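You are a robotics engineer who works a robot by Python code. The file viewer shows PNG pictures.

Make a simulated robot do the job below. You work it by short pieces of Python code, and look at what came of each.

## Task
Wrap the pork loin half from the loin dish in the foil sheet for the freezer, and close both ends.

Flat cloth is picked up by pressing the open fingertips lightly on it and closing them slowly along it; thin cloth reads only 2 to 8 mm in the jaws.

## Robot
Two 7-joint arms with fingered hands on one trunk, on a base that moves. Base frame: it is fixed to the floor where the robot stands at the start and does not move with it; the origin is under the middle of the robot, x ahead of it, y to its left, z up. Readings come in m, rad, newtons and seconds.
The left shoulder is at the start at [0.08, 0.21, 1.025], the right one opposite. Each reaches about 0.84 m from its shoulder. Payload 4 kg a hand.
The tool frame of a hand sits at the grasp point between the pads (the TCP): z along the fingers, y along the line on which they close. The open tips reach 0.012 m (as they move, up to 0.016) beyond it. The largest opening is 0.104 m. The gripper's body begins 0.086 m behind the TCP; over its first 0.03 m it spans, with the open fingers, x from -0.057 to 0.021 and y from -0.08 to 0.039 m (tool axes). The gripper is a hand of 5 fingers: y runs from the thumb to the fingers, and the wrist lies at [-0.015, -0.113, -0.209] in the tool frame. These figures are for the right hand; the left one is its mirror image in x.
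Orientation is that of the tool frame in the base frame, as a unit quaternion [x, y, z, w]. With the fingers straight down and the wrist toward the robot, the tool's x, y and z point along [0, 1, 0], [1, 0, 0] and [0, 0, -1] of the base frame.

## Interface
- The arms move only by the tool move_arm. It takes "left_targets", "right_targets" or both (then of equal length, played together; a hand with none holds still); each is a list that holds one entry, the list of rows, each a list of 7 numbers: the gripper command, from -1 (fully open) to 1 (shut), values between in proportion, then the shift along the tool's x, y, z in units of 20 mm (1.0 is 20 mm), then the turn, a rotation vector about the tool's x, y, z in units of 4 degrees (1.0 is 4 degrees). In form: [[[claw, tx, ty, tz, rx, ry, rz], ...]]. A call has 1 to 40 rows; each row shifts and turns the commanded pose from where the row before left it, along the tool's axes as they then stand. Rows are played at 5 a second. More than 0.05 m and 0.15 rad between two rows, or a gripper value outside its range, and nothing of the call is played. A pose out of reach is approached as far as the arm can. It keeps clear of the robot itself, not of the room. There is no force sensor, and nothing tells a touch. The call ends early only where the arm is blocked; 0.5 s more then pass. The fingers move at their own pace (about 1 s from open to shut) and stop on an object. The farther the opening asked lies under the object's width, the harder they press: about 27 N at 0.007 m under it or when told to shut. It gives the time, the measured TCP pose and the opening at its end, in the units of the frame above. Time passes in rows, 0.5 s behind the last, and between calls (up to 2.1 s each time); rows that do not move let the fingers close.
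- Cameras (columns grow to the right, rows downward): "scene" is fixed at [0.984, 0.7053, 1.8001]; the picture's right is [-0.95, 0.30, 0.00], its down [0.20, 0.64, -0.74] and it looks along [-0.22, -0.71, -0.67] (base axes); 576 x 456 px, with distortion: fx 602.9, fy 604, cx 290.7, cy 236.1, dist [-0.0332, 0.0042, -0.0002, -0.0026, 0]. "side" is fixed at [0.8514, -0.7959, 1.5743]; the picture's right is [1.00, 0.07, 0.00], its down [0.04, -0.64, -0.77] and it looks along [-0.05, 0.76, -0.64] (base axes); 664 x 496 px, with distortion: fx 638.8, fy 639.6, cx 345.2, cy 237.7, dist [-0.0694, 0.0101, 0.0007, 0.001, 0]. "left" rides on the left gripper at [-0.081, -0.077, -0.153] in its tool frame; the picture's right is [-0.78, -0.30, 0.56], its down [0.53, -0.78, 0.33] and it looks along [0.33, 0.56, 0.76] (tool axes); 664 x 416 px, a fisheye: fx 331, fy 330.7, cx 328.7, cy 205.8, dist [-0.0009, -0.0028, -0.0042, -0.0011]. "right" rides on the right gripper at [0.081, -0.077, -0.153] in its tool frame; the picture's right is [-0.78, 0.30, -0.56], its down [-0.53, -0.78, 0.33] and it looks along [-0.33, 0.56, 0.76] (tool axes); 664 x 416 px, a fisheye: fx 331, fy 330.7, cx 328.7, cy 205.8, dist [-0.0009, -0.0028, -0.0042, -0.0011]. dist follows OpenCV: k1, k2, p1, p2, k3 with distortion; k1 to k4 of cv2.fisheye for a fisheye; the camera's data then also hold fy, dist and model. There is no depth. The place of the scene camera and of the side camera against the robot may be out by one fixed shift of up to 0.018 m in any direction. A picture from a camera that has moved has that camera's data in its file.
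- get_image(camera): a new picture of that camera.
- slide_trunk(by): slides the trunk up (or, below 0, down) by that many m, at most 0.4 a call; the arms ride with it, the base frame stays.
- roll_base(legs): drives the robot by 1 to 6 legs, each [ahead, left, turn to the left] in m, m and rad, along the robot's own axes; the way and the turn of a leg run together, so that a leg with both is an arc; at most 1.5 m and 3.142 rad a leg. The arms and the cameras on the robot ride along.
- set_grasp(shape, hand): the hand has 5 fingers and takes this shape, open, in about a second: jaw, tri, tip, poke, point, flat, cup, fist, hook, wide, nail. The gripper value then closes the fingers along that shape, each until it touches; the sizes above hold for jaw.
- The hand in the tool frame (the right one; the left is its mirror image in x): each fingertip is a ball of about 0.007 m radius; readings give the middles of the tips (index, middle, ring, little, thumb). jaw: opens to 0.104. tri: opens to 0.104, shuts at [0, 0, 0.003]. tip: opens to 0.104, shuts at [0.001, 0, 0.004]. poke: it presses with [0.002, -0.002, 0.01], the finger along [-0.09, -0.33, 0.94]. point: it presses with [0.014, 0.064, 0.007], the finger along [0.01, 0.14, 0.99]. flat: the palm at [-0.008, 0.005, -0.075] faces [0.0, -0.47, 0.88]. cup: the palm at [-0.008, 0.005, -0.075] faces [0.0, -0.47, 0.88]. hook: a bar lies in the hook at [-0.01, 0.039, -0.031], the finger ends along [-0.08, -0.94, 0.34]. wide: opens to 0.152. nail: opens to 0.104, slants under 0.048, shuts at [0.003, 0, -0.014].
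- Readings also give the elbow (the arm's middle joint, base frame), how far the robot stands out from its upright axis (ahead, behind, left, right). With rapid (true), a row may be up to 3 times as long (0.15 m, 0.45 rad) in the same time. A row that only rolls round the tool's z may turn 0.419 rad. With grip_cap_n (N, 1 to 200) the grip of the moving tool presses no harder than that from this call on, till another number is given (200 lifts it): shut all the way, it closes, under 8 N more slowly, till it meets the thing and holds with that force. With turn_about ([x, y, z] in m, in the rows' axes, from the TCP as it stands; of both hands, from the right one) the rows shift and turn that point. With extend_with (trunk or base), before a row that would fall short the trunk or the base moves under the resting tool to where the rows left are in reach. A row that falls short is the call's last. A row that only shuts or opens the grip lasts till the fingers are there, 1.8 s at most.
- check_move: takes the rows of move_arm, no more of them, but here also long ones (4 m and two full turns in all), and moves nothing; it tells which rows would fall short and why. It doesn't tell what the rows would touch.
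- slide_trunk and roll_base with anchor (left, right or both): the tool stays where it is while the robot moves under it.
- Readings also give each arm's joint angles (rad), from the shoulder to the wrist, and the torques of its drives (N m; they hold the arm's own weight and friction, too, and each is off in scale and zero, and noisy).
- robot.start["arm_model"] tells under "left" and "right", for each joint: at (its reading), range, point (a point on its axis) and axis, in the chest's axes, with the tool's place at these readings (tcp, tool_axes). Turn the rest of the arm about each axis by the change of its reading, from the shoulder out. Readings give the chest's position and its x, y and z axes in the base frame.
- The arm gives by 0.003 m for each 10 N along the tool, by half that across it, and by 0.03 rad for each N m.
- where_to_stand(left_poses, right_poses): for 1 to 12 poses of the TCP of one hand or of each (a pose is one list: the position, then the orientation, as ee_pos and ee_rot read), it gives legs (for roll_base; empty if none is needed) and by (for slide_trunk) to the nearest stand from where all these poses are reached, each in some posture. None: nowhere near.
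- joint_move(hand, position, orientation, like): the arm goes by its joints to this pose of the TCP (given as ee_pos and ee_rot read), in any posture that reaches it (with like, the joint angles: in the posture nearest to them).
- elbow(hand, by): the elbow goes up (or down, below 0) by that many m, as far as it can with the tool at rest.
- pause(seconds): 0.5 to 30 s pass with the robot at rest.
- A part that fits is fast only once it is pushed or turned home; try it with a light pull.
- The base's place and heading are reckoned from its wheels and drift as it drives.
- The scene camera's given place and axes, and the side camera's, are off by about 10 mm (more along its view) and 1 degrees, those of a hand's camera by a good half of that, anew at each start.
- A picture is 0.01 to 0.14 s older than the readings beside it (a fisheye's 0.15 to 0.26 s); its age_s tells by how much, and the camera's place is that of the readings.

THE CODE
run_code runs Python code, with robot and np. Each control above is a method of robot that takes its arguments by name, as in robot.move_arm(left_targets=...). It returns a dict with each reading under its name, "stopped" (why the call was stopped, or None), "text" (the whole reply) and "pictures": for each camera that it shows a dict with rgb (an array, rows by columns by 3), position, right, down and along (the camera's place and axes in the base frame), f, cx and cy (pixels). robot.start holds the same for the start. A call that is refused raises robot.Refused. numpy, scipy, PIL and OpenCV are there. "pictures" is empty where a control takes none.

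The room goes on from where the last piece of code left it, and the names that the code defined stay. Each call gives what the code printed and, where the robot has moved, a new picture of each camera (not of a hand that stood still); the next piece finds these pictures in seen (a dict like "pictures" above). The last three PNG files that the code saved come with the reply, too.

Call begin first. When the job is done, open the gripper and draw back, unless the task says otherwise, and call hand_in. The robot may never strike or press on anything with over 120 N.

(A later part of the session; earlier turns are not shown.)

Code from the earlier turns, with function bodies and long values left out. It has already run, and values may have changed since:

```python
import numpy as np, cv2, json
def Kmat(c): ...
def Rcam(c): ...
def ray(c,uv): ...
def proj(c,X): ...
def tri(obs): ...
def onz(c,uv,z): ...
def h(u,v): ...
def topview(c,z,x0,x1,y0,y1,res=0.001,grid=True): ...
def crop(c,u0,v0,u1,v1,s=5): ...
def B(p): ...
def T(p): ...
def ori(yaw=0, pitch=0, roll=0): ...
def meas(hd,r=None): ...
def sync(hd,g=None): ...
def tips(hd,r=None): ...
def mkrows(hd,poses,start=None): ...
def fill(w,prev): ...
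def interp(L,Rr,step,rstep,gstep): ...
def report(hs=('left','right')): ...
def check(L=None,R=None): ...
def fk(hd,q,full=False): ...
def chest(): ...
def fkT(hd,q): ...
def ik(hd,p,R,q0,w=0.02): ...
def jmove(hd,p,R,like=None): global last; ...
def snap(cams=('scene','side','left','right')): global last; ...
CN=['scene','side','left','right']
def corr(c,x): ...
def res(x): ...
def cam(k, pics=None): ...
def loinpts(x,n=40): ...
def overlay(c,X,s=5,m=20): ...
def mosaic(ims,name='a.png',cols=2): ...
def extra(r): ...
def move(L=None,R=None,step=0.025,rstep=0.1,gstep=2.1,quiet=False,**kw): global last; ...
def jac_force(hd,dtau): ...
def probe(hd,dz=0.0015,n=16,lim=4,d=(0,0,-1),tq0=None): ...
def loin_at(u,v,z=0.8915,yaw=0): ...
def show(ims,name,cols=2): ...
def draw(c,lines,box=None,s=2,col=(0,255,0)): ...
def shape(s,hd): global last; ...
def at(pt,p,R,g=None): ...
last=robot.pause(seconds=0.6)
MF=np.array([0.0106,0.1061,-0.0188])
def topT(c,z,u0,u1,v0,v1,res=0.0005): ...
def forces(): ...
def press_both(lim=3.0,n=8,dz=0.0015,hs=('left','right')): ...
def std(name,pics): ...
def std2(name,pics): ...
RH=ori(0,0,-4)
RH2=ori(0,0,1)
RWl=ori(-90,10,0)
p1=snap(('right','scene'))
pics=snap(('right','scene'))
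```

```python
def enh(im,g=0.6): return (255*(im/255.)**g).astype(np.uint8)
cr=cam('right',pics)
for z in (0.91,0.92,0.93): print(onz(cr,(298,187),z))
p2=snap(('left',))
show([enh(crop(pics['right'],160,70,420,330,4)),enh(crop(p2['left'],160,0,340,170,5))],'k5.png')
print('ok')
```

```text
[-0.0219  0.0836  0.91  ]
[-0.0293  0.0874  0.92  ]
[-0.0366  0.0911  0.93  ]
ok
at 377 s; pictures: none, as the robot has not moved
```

View /workdir/runs/start0/k5.png

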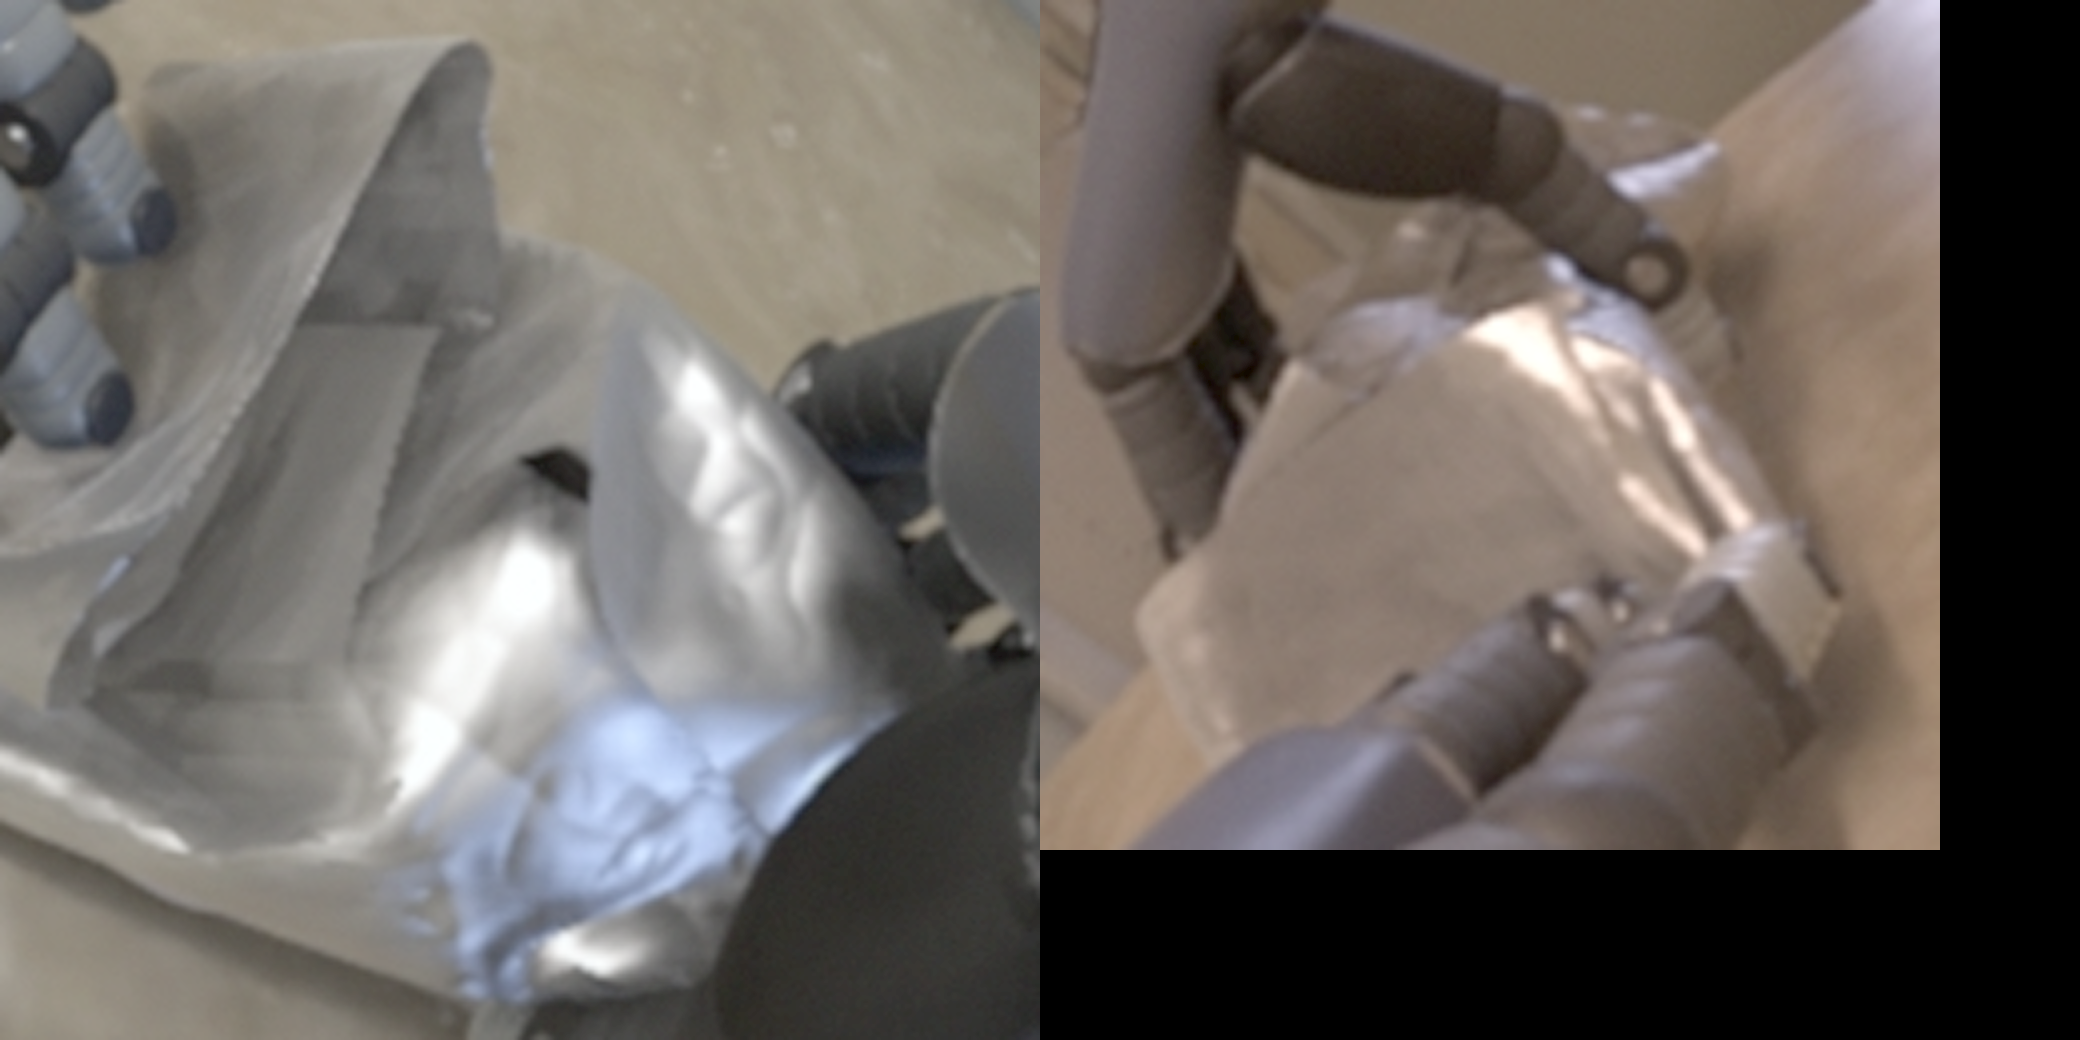

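```python
move(L=[at(MF,[-0.052,0.132,0.915],RWl),at(MF,[-0.052,0.118,0.928],RWl)],step=0.004)
forces()
p1=snap(('right','scene'))
move(L=[at(MF,[-0.052,0.102,0.934],RWl),at(MF,[-0.052,0.088,0.933],RWl)],step=0.004)
forces()
pics=snap(('right','scene'))
show([enh(crop(p1['right'],60,20,444,350,2.2),.75),enh(crop(pics['right'],60,20,444,350,2.2),.75)],'k6.png')
print('ok')
```

```text
left pos [-0.062   0.2178  0.8908] err mm [ 0.6 -1.4 -0.3] rot err [0.1 0.3 0.1] w 0.0 q [0.904, 0.833, -1.042, 1.203, 1.517, -1.616, -1.466]
left mid tip [-0.0503  0.1167  0.9273] minz 0.9273 F [ 0.6  0.5 -0.3]
right mid tip [-0.0072  0.0352  0.8902] minz 0.8892 F [ 0.6 -0.6  1.7]
left pos [-0.0617  0.1883  0.8947] err mm [ 0.9 -0.9 -1.4] rot err [-0.   0.3  0.1] w 0.0 q [0.869, 0.81, -1.044, 1.262, 1.497, -1.585, -1.395]
left mid tip [-0.051   0.0871  0.9326] minz 0.9326 F [-0.1  1.7  1.7]
right mid tip [-0.0072  0.0351  0.8902] minz 0.8892 F [ 0.3 -0.7  1.9]
ok
at 382 s; pictures: scene, left, side, k6.png
```

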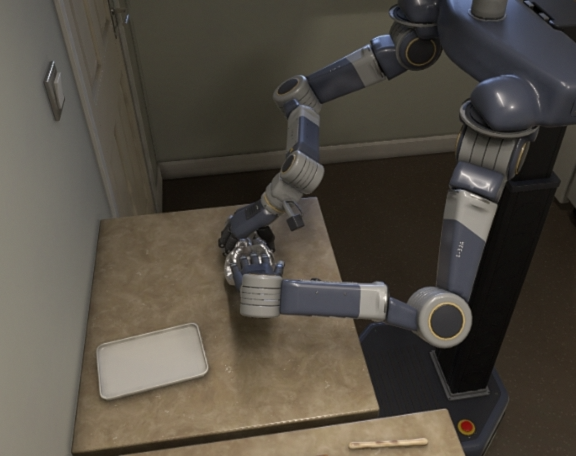

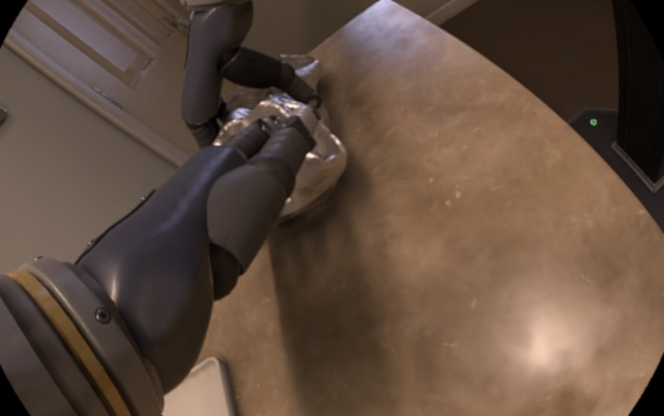

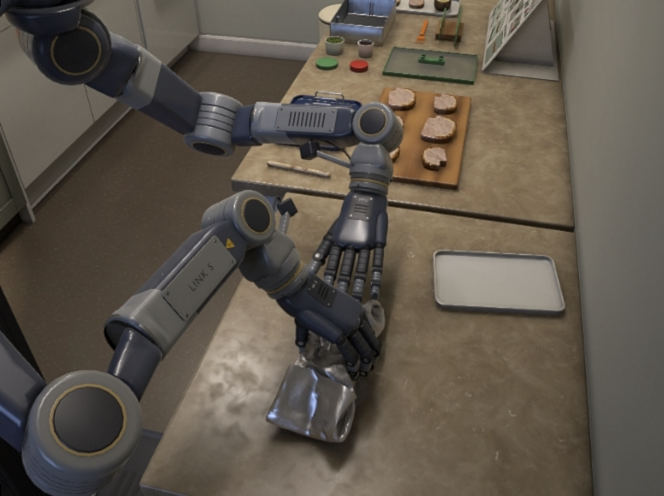

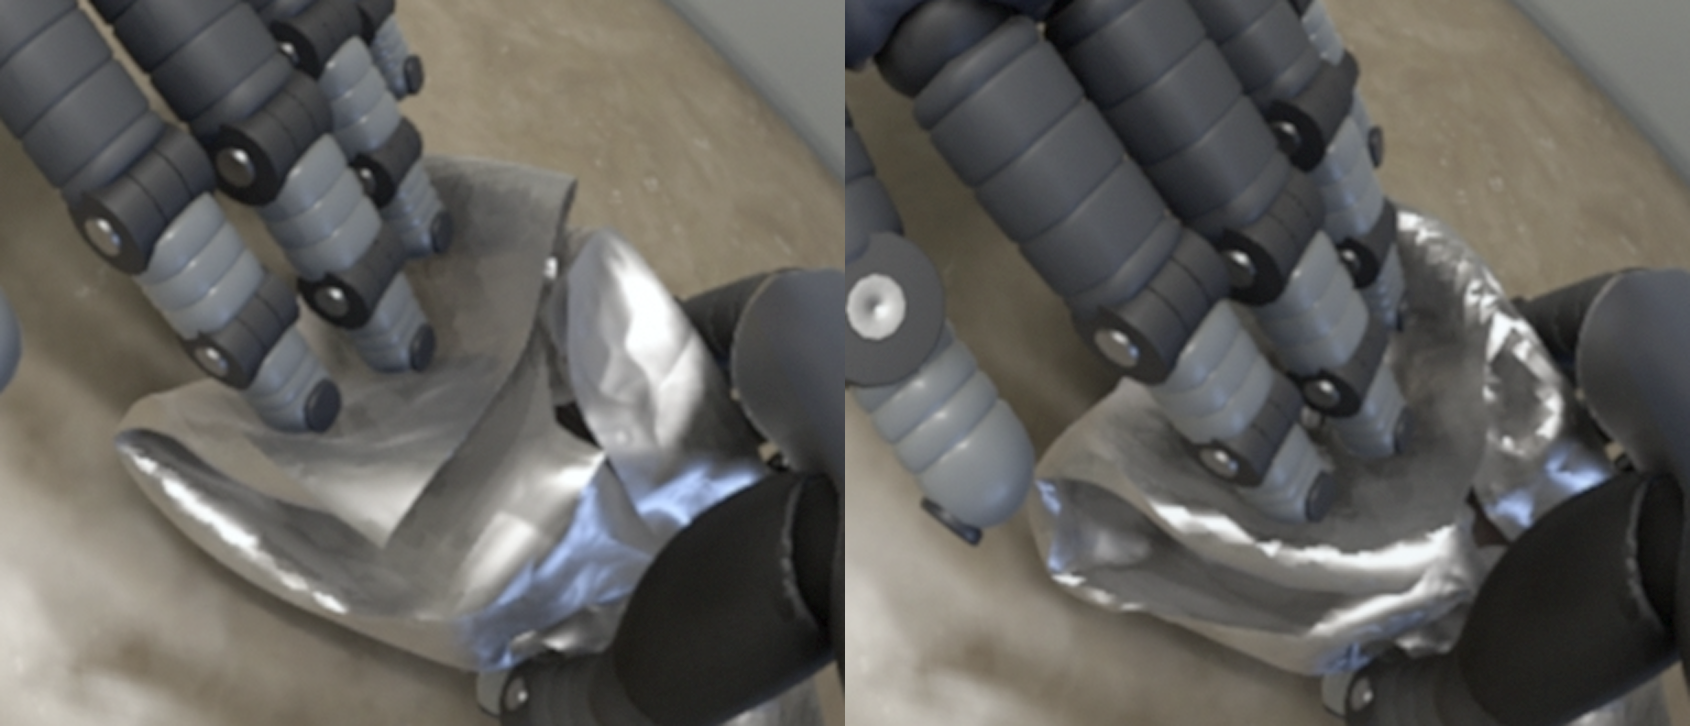

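```python
move(L=[at(MF,[-0.052,0.095,0.96],RWl),at(MF,[-0.04,0.22,0.98],RWl)],step=0.012)
move(R=[([-0.049,0.044,0.893],RH,-0.3),(None,None,-0.95),(None,None,-0.95)],gstep=0.15)
move(R=[([-0.049,0.046,0.98],RH),([-0.03,-0.03,0.985],ori(0,0,0))],step=0.015)
pics=snap()
show([enh(crop(pics['right'],20,110,340,380,2.8),.75),enh(crop(pics['side'],240,270,420,460,4),.75),enh(crop(pics['left'],260,0,480,180,4),.75),enh(crop(pics['scene'],200,200,310,320,6),.75)],'k7.png')
print('ok')
```

```text
left pos [-0.0492  0.32    0.9434] err mm [ 1.4 -1.2  0.3] rot err [-0.   0.2  0.1] w 0.0 q [0.946, 1.033, -0.948, 0.979, 1.609, -1.806, -1.611]
right pos [-0.0481  0.0452  0.8925] err mm [ 0.9  1.2 -0.5] rot err [ 0.3 -0.1 -0.2] w 0.1003 q [0.093, 1.056, -1.517, 1.487, 0.401, -1.515, 1.381]
right pos [-0.0295 -0.0305  0.9853] err mm [ 0.5 -0.5  0.3] rot err [ 0.  -0.2 -0.2] w 0.1004 q [0.374, 1.162, -1.386, 1.728, 0.569, -1.58, 1.199]
ok
at 392 s; pictures: scene, right, left, side, k7.png
```

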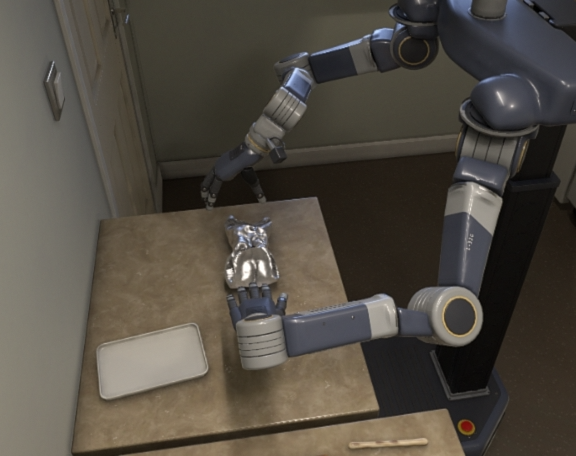

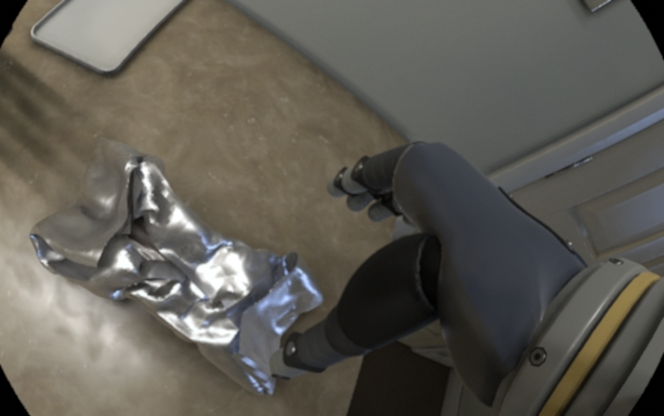

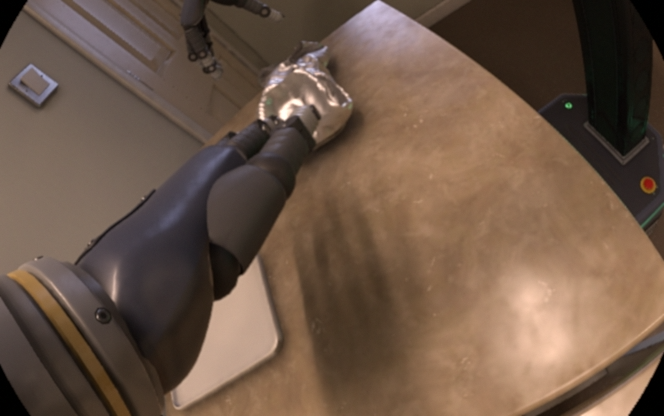

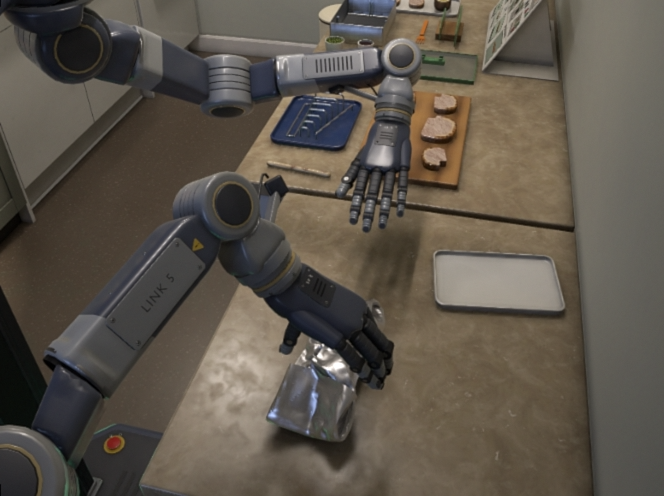

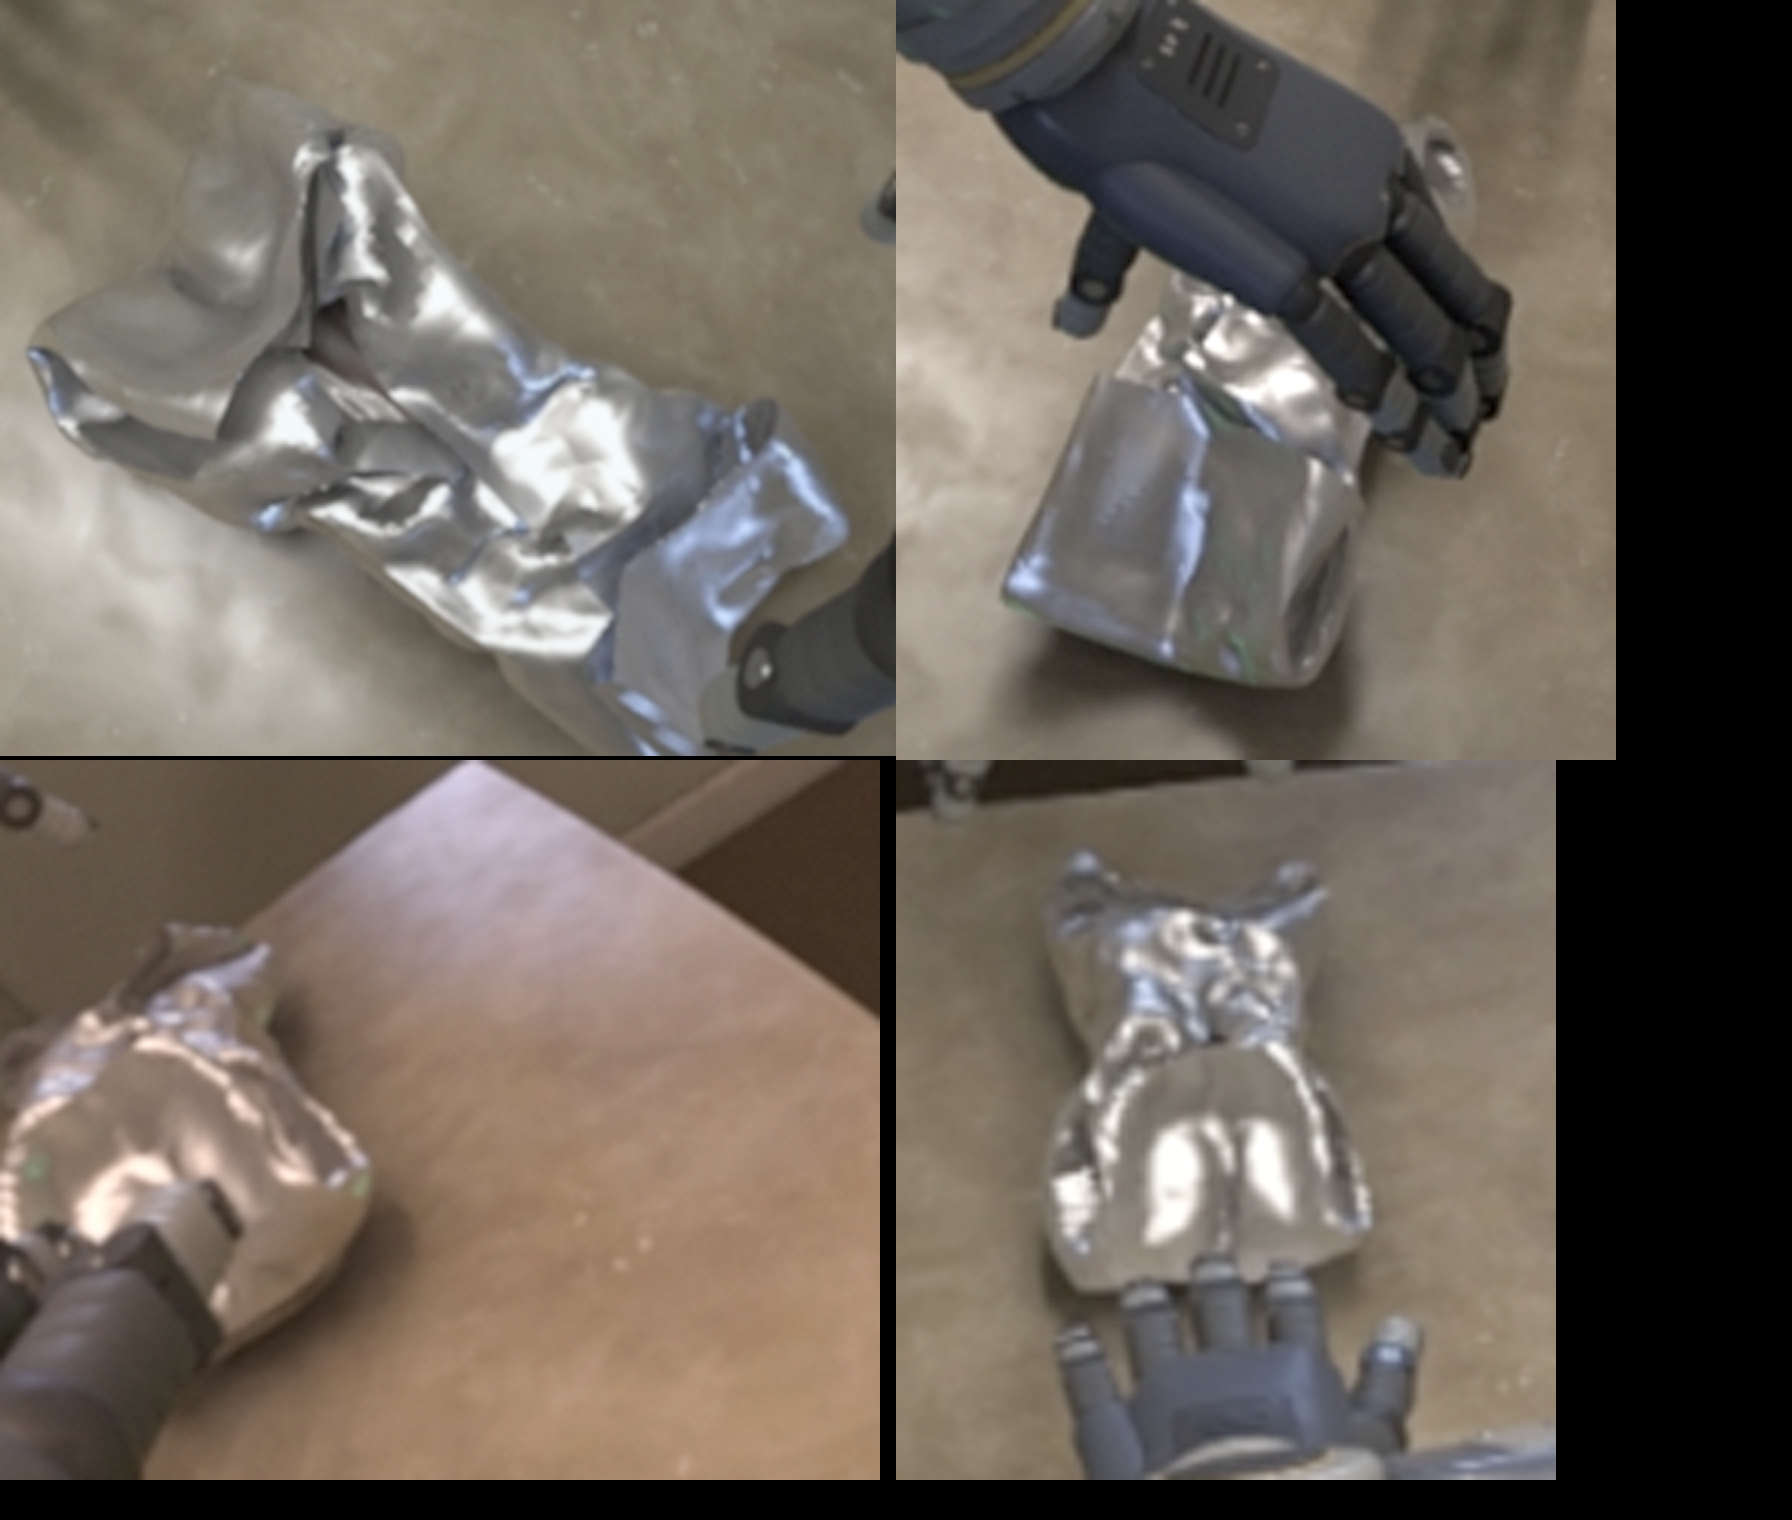

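```python
VA=pics
move(L=[at(MF,[-0.04,0.27,0.99],RWl)],R=[([0.035,-0.04,0.985],ori(0,-5,0),0.8),([0.035,-0.04,0.94],ori(0,-5,0),0.8)],step=0.015)
VB=snap(('right',))
move(R=[([0.035,-0.04,0.985],ori(0,-5,0),0.8),([-0.03,-0.02,0.975],ori(0,5,0),0.8)],step=0.015)
VC=snap(('right',))
show([enh(crop(VB['right'],0,140,380,416,2.6),.75),enh(crop(VC['right'],0,110,380,386,2.6),.75)],'k8.png')
print('ok')
```

```text
left pos [-0.05    0.3708  0.9521] err mm [ 0.6 -0.4 -1. ] rot err [0.1 0.3 0.1] w 0.0 q [0.948, 1.117, -0.918, 0.806, 1.607, -1.878, -1.738]
right pos [ 0.0358 -0.0394  0.9407] err mm [0.8 0.6 0.7] rot err [ 0.4 -0.  -0.1] w 0.0103 q [0.323, 1.152, -1.356, 1.388, 0.646, -1.375, 1.018]
right pos [-0.0301 -0.0212  0.9751] err mm [-0.1 -1.2  0.1] rot err [ 0.2 -0.3 -0.1] w 0.0118 q [0.365, 1.133, -1.456, 1.759, 0.442, -1.546, 1.276]
ok
at 396 s; pictures: scene, right, left, side, k8.png
```

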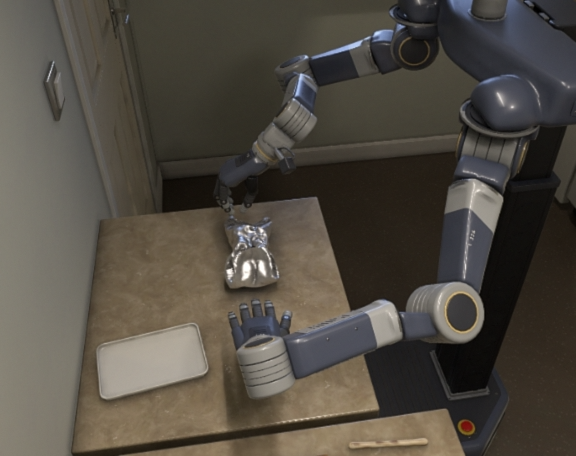

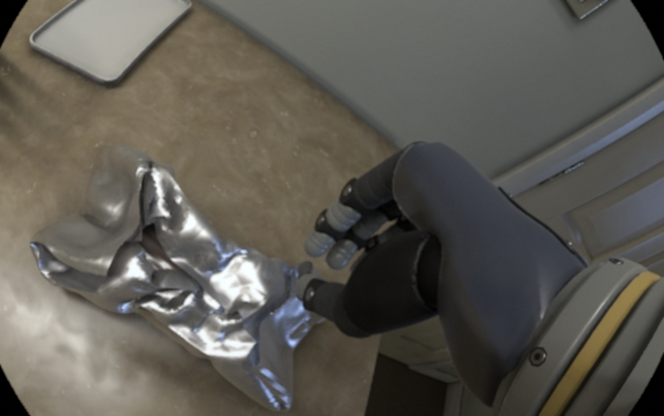

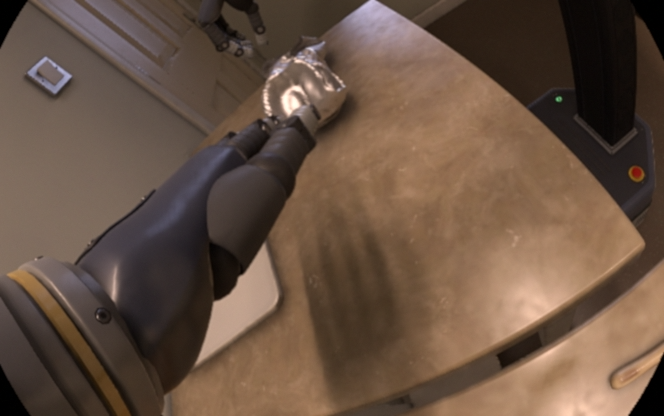

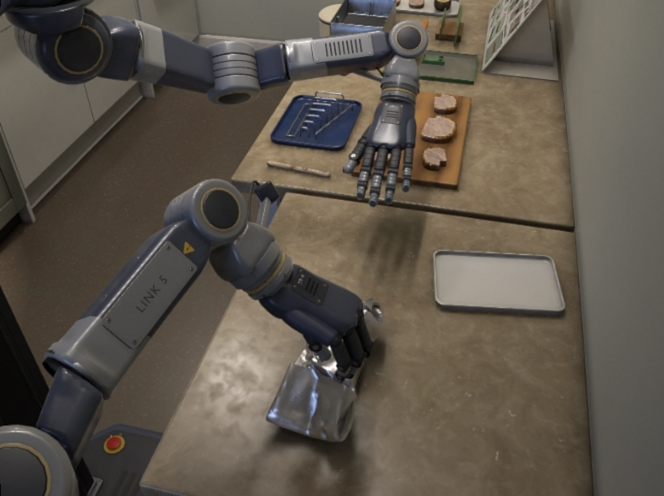

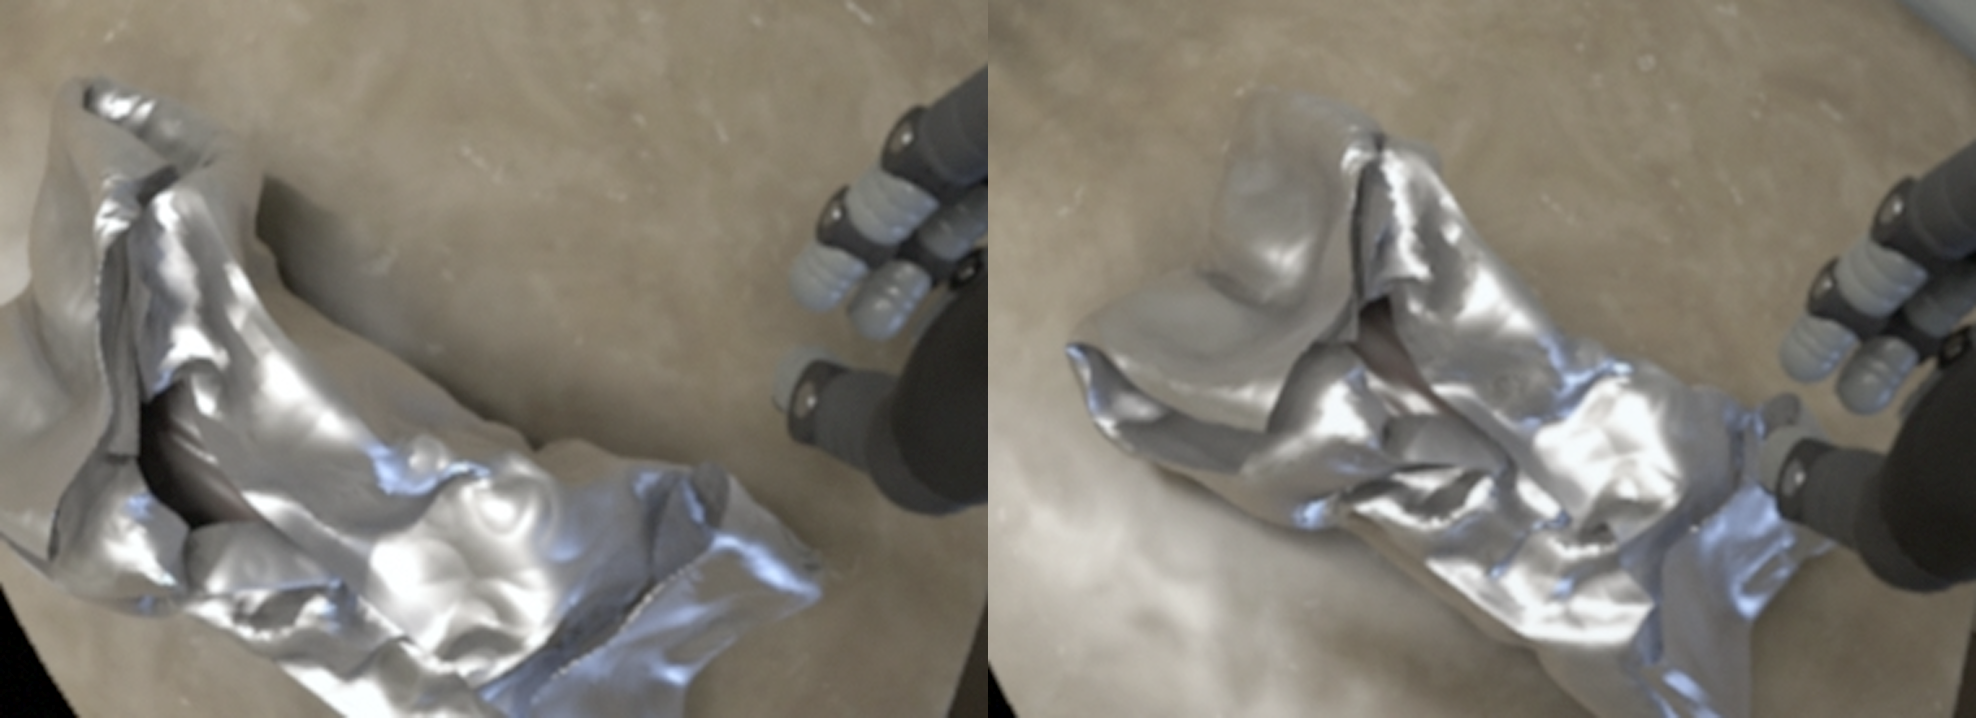

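```python
ca,cb,cc=cam('right',VA),cam('right',VB),cam('right',VC); cs,cd=cam('scene'),cam('side')
A_=lambda x,y:(20+(x+.5)/2.8-.5,110+(y+.5)/2.8-.5)
B_=lambda x,y:((x+.5)/2.6-.5,140+(y+.5)/2.6-.5)
C_=lambda x,y:((x-988+.5)/2.6-.5,110+(y+.5)/2.6-.5)
print('end flap edge mid',tri([(ca,A_(303,348)),(cb,B_(137,457)),(cc,C_(1352,342))]))
print('outer edge pleat',tri([(ca,A_(350,297)),(cb,B_(190,372)),(cc,C_(1392,292))]))
print('outer edge 2',tri([(ca,A_(388,392)),(cb,B_(243,492)),(cc,C_(1430,388))]))
print('inner bump',tri([(ca,A_(465,475)),(cb,B_(342,585)),(cc,C_(1505,470))]))
print('inner valley',tri([(ca,A_(338,430)),(cb,B_(188,535)),(cc,C_(1387,425))]))
print('far peak',tri([(ca,A_(345,147)),(cb,B_(165,197)),(cc,C_(1388,152))]))
print('L nose near',tri([(ca,A_(33,352)),(cc,C_(1072,347)),(cs,(279,279))]))
print('L nose far',tri([(cb,B_(75,83)),(cc,C_(1262,90)),(cs,(229,286))]))
print('R nose near',tri([(cd,(267,416)),(cs,(269,221)),(cc,(284,408))]))
print('R nose far',tri([(cd,(345,438)),(cs,(231,218))]))
print('R flap near corner',tri([(cd,(291,365)),(cb,B_(527,705))]))
show([enh(topT(cb,0.925,-0.11,0.02,-0.08,0.15,0.00025),.75),enh(topT(cc,0.925,-0.11,0.02,-0.08,0.15,0.00025),.75)],'k9.png',1)
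print('ok')
```

```text
end flap edge mid (array([-0.0546,  0.074 ,  0.9343]), [0.0004, 0.0002, 0.0006])
outer edge pleat (array([-0.0355,  0.0728,  0.9255]), [0.0013, 0.0006, 0.0007])
outer edge 2 (array([-0.0503,  0.0531,  0.9237]), [0.0009, 0.0003, 0.0006])
inner bump (array([-0.0576,  0.0276,  0.9203]), [0.0009, 0.0002, 0.0007])
inner valley (array([-0.0644,  0.0588,  0.9254]), [0.0008, 0.001, 0.0002])
far peak (array([-0.0103,  0.092 ,  0.9382]), [0.0007, 0.0002, 0.0006])
L nose near (array([-0.0933,  0.1383,  0.9094]), [0.0039, 0.0035, 0.0072])
L nose far (array([0.0008, 0.1402, 0.9064]), [0.0012, 0.0005, 0.0011])
R nose near (array([-0.1067, -0.0682,  0.8907]), [0.0015, 0.0019, 0.0016])
R nose far (array([-0.0123, -0.0808,  0.8977]), [0.0075, 0.0075])
R flap near corner (array([-0.0763, -0.0157,  0.9315]), [0.0134, 0.0134])
ok
at 396 s; pictures: k9.png
```

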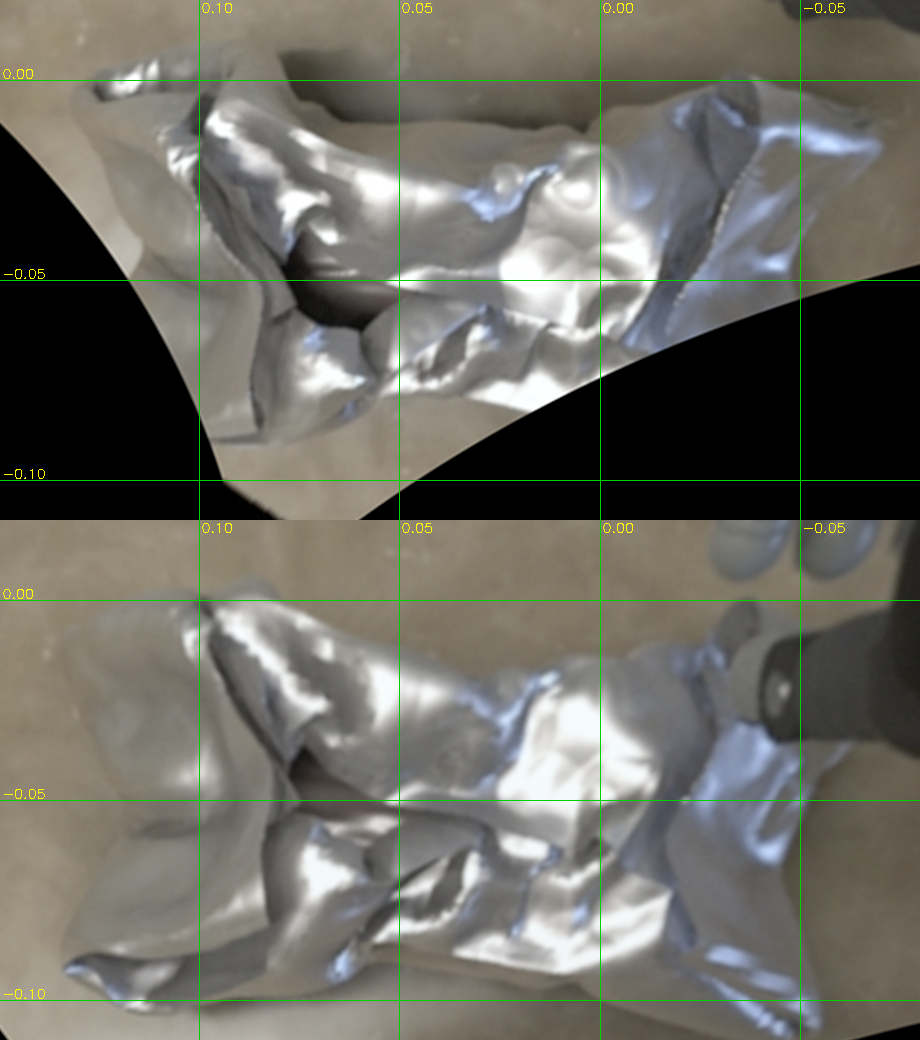

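```python
move(R=[([-0.02,-0.02,0.985],ori(0,0,0),0.8)],L=[at(MF,[-0.048,0.16,0.97],RWl),at(MF,[-0.048,0.125,0.94],RWl)],step=0.015)
tq={h_:np.array(last[h_+'_joint torques']) for h_ in ('left','right')}
move(L=[at(MF,[-0.048,0.127,0.92],RWl),at(MF,[-0.048,0.134,0.90],RWl)],step=0.004)
forces()
p1=snap(('right',))
move(L=[at(MF,[-0.048,0.142,0.882],RWl)],step=0.004)
forces()
pics=snap(('right',))
show([enh(crop(p1['right'],0,120,340,400,2.6),.75),enh(crop(pics['right'],0,120,340,400,2.6),.75)],'m1.png')
print('ok')
```

```text
left pos [-0.0567  0.2249  0.9036] err mm [ 1.9 -1.4  0.5] rot err [0.2 0.3 0.1] w 0.0 q [0.902, 0.866, -1.031, 1.192, 1.539, -1.637, -1.461]
right pos [-0.0195 -0.021   0.9852] err mm [ 0.5 -1.   0.2] rot err [-0.1 -0.4  0. ] w 0.0118 q [0.333, 1.173, -1.375, 1.677, 0.567, -1.566, 1.196]
left pos [-0.0592  0.2356  0.8633] err mm [-0.6  0.4  0.2] rot err [0.1 0.3 0.1] w 0.0 q [0.904, 0.819, -1.042, 1.103, 1.503, -1.606, -1.574]
left mid tip [-0.0484  0.1343  0.9009] minz 0.9009 F [-0.3  0.3  0.7]
right mid tip [-0.0082 -0.032   0.9808] minz 0.9808 F [-0.8 -0.5  0.3]
left pos [-0.0573  0.2432  0.845 ] err mm [ 1.3 -0.1 -0.1] rot err [0.1 0.3 0.1] w 0.0 q [0.895, 0.81, -1.04, 1.038, 1.492, -1.592, -1.637]
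left mid tip [-0.0465  0.1419  0.8826] minz 0.8826 F [ 0.2 -0.1 -0.6]
right mid tip [-0.0081 -0.032   0.9808] minz 0.9808 F [-0.3 -0.1 -0.1]
ok
at 403 s; pictures: scene, right, left, side, m1.png
```

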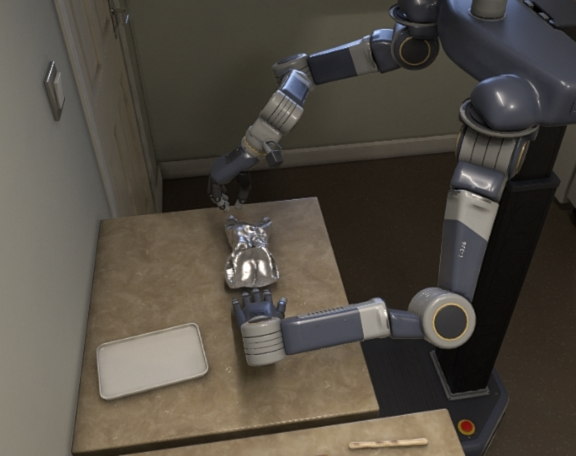

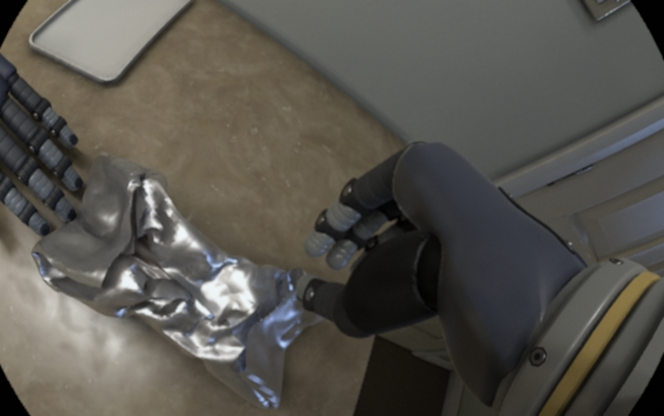

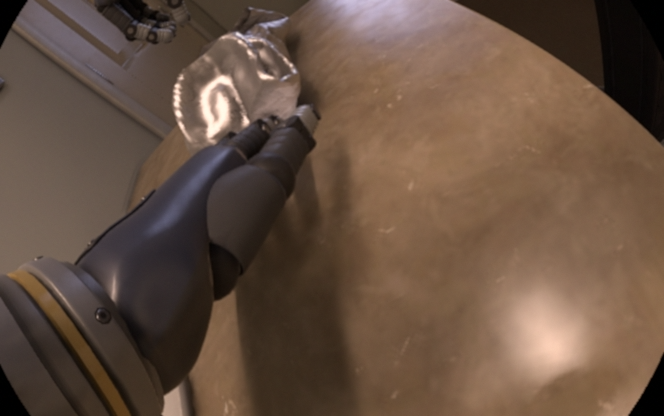

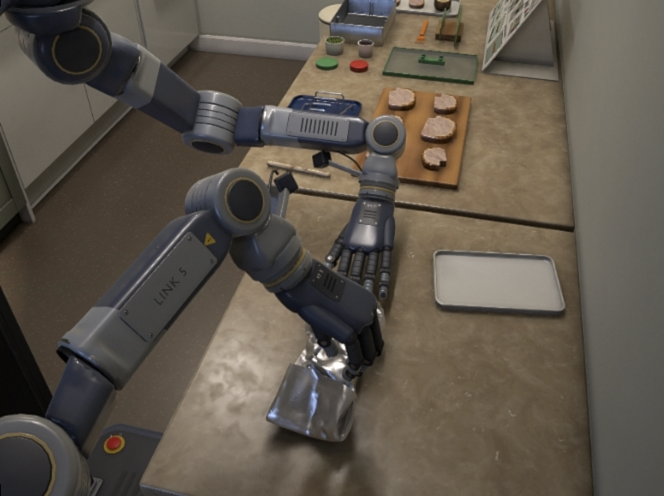

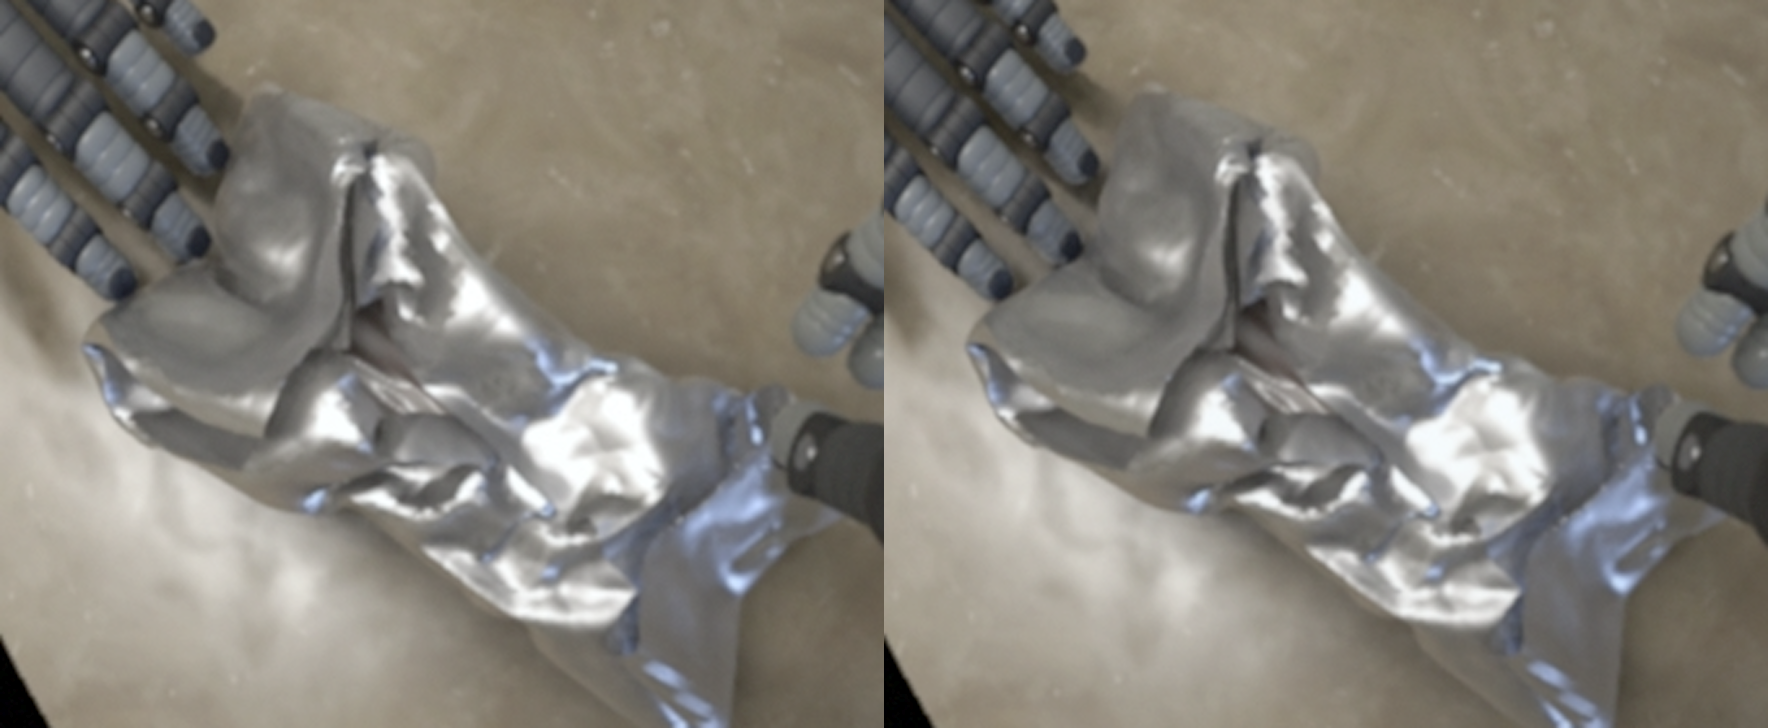

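```python
move(L=[at(MF,[-0.048,0.17,0.90],RWl),at(MF,[-0.04,0.25,0.97],RWl)],step=0.015)
TH_=np.array([0.0,-0.0595,0.0025]); IX=np.array([0.006,0.059,0.0035])
R0_=ori(0,0,0)
move(R=[at(TH_,[-0.115,0.063,0.985],R0_,-1)],step=0.015)
move(R=[at(TH_,[-0.112,0.063,0.918],R0_,-1)],step=0.01)
tq={h_:np.array(last[h_+'_joint torques']) for h_ in ('left','right')}
ims=[enh(crop(snap(('right',))['right'],100,150,420,416,2.6),.75)]
for p in ([-0.092,0.063,0.920],[-0.075,0.063,0.926],[-0.058,0.063,0.928]):
    move(R=[at(TH_,p,R0_)],step=0.004,quiet=True)
    print(tips('right')[4],np.round(jac_force('right',np.array(last['right_joint torques'])-tq['right']),1))
    ims.append(enh(crop(snap(('right',))['right'],100,150,420,416,2.6),.75))
show(ims,'m2.png')
print('ok')
```

```text
left pos [-0.0484  0.3511  0.9322] err mm [ 2.2 -0.1 -0.9] rot err [-0.   0.3  0.1] w 0.0 q [0.942, 1.065, -0.941, 0.853, 1.599, -1.829, -1.719]
right pos [-0.053   0.0647  0.9887] err mm [2.5 1.7 1.2] rot err [-0.1 -0.5 -0.2] w 0.0955 q [0.049, 1.206, -1.358, 1.592, 0.548, -1.67, 1.363]
right pos [-0.0527  0.0642  0.9195] err mm [-0.2  1.2 -1. ] rot err [ 0.  -0.3  0.1] w 0.0959 q [0.075, 1.082, -1.466, 1.527, 0.433, -1.531, 1.4]
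[-0.0897  0.0636  0.9205] [ 0.6  1.4 -1.6]
[-0.0733  0.0634  0.9273] [-0.8 -1.  -0.7]
[-0.058   0.0635  0.9289] [ 0.9  0.7 -3.1]
ok
at 414 s; pictures: scene, right, left, side, m2.png
```

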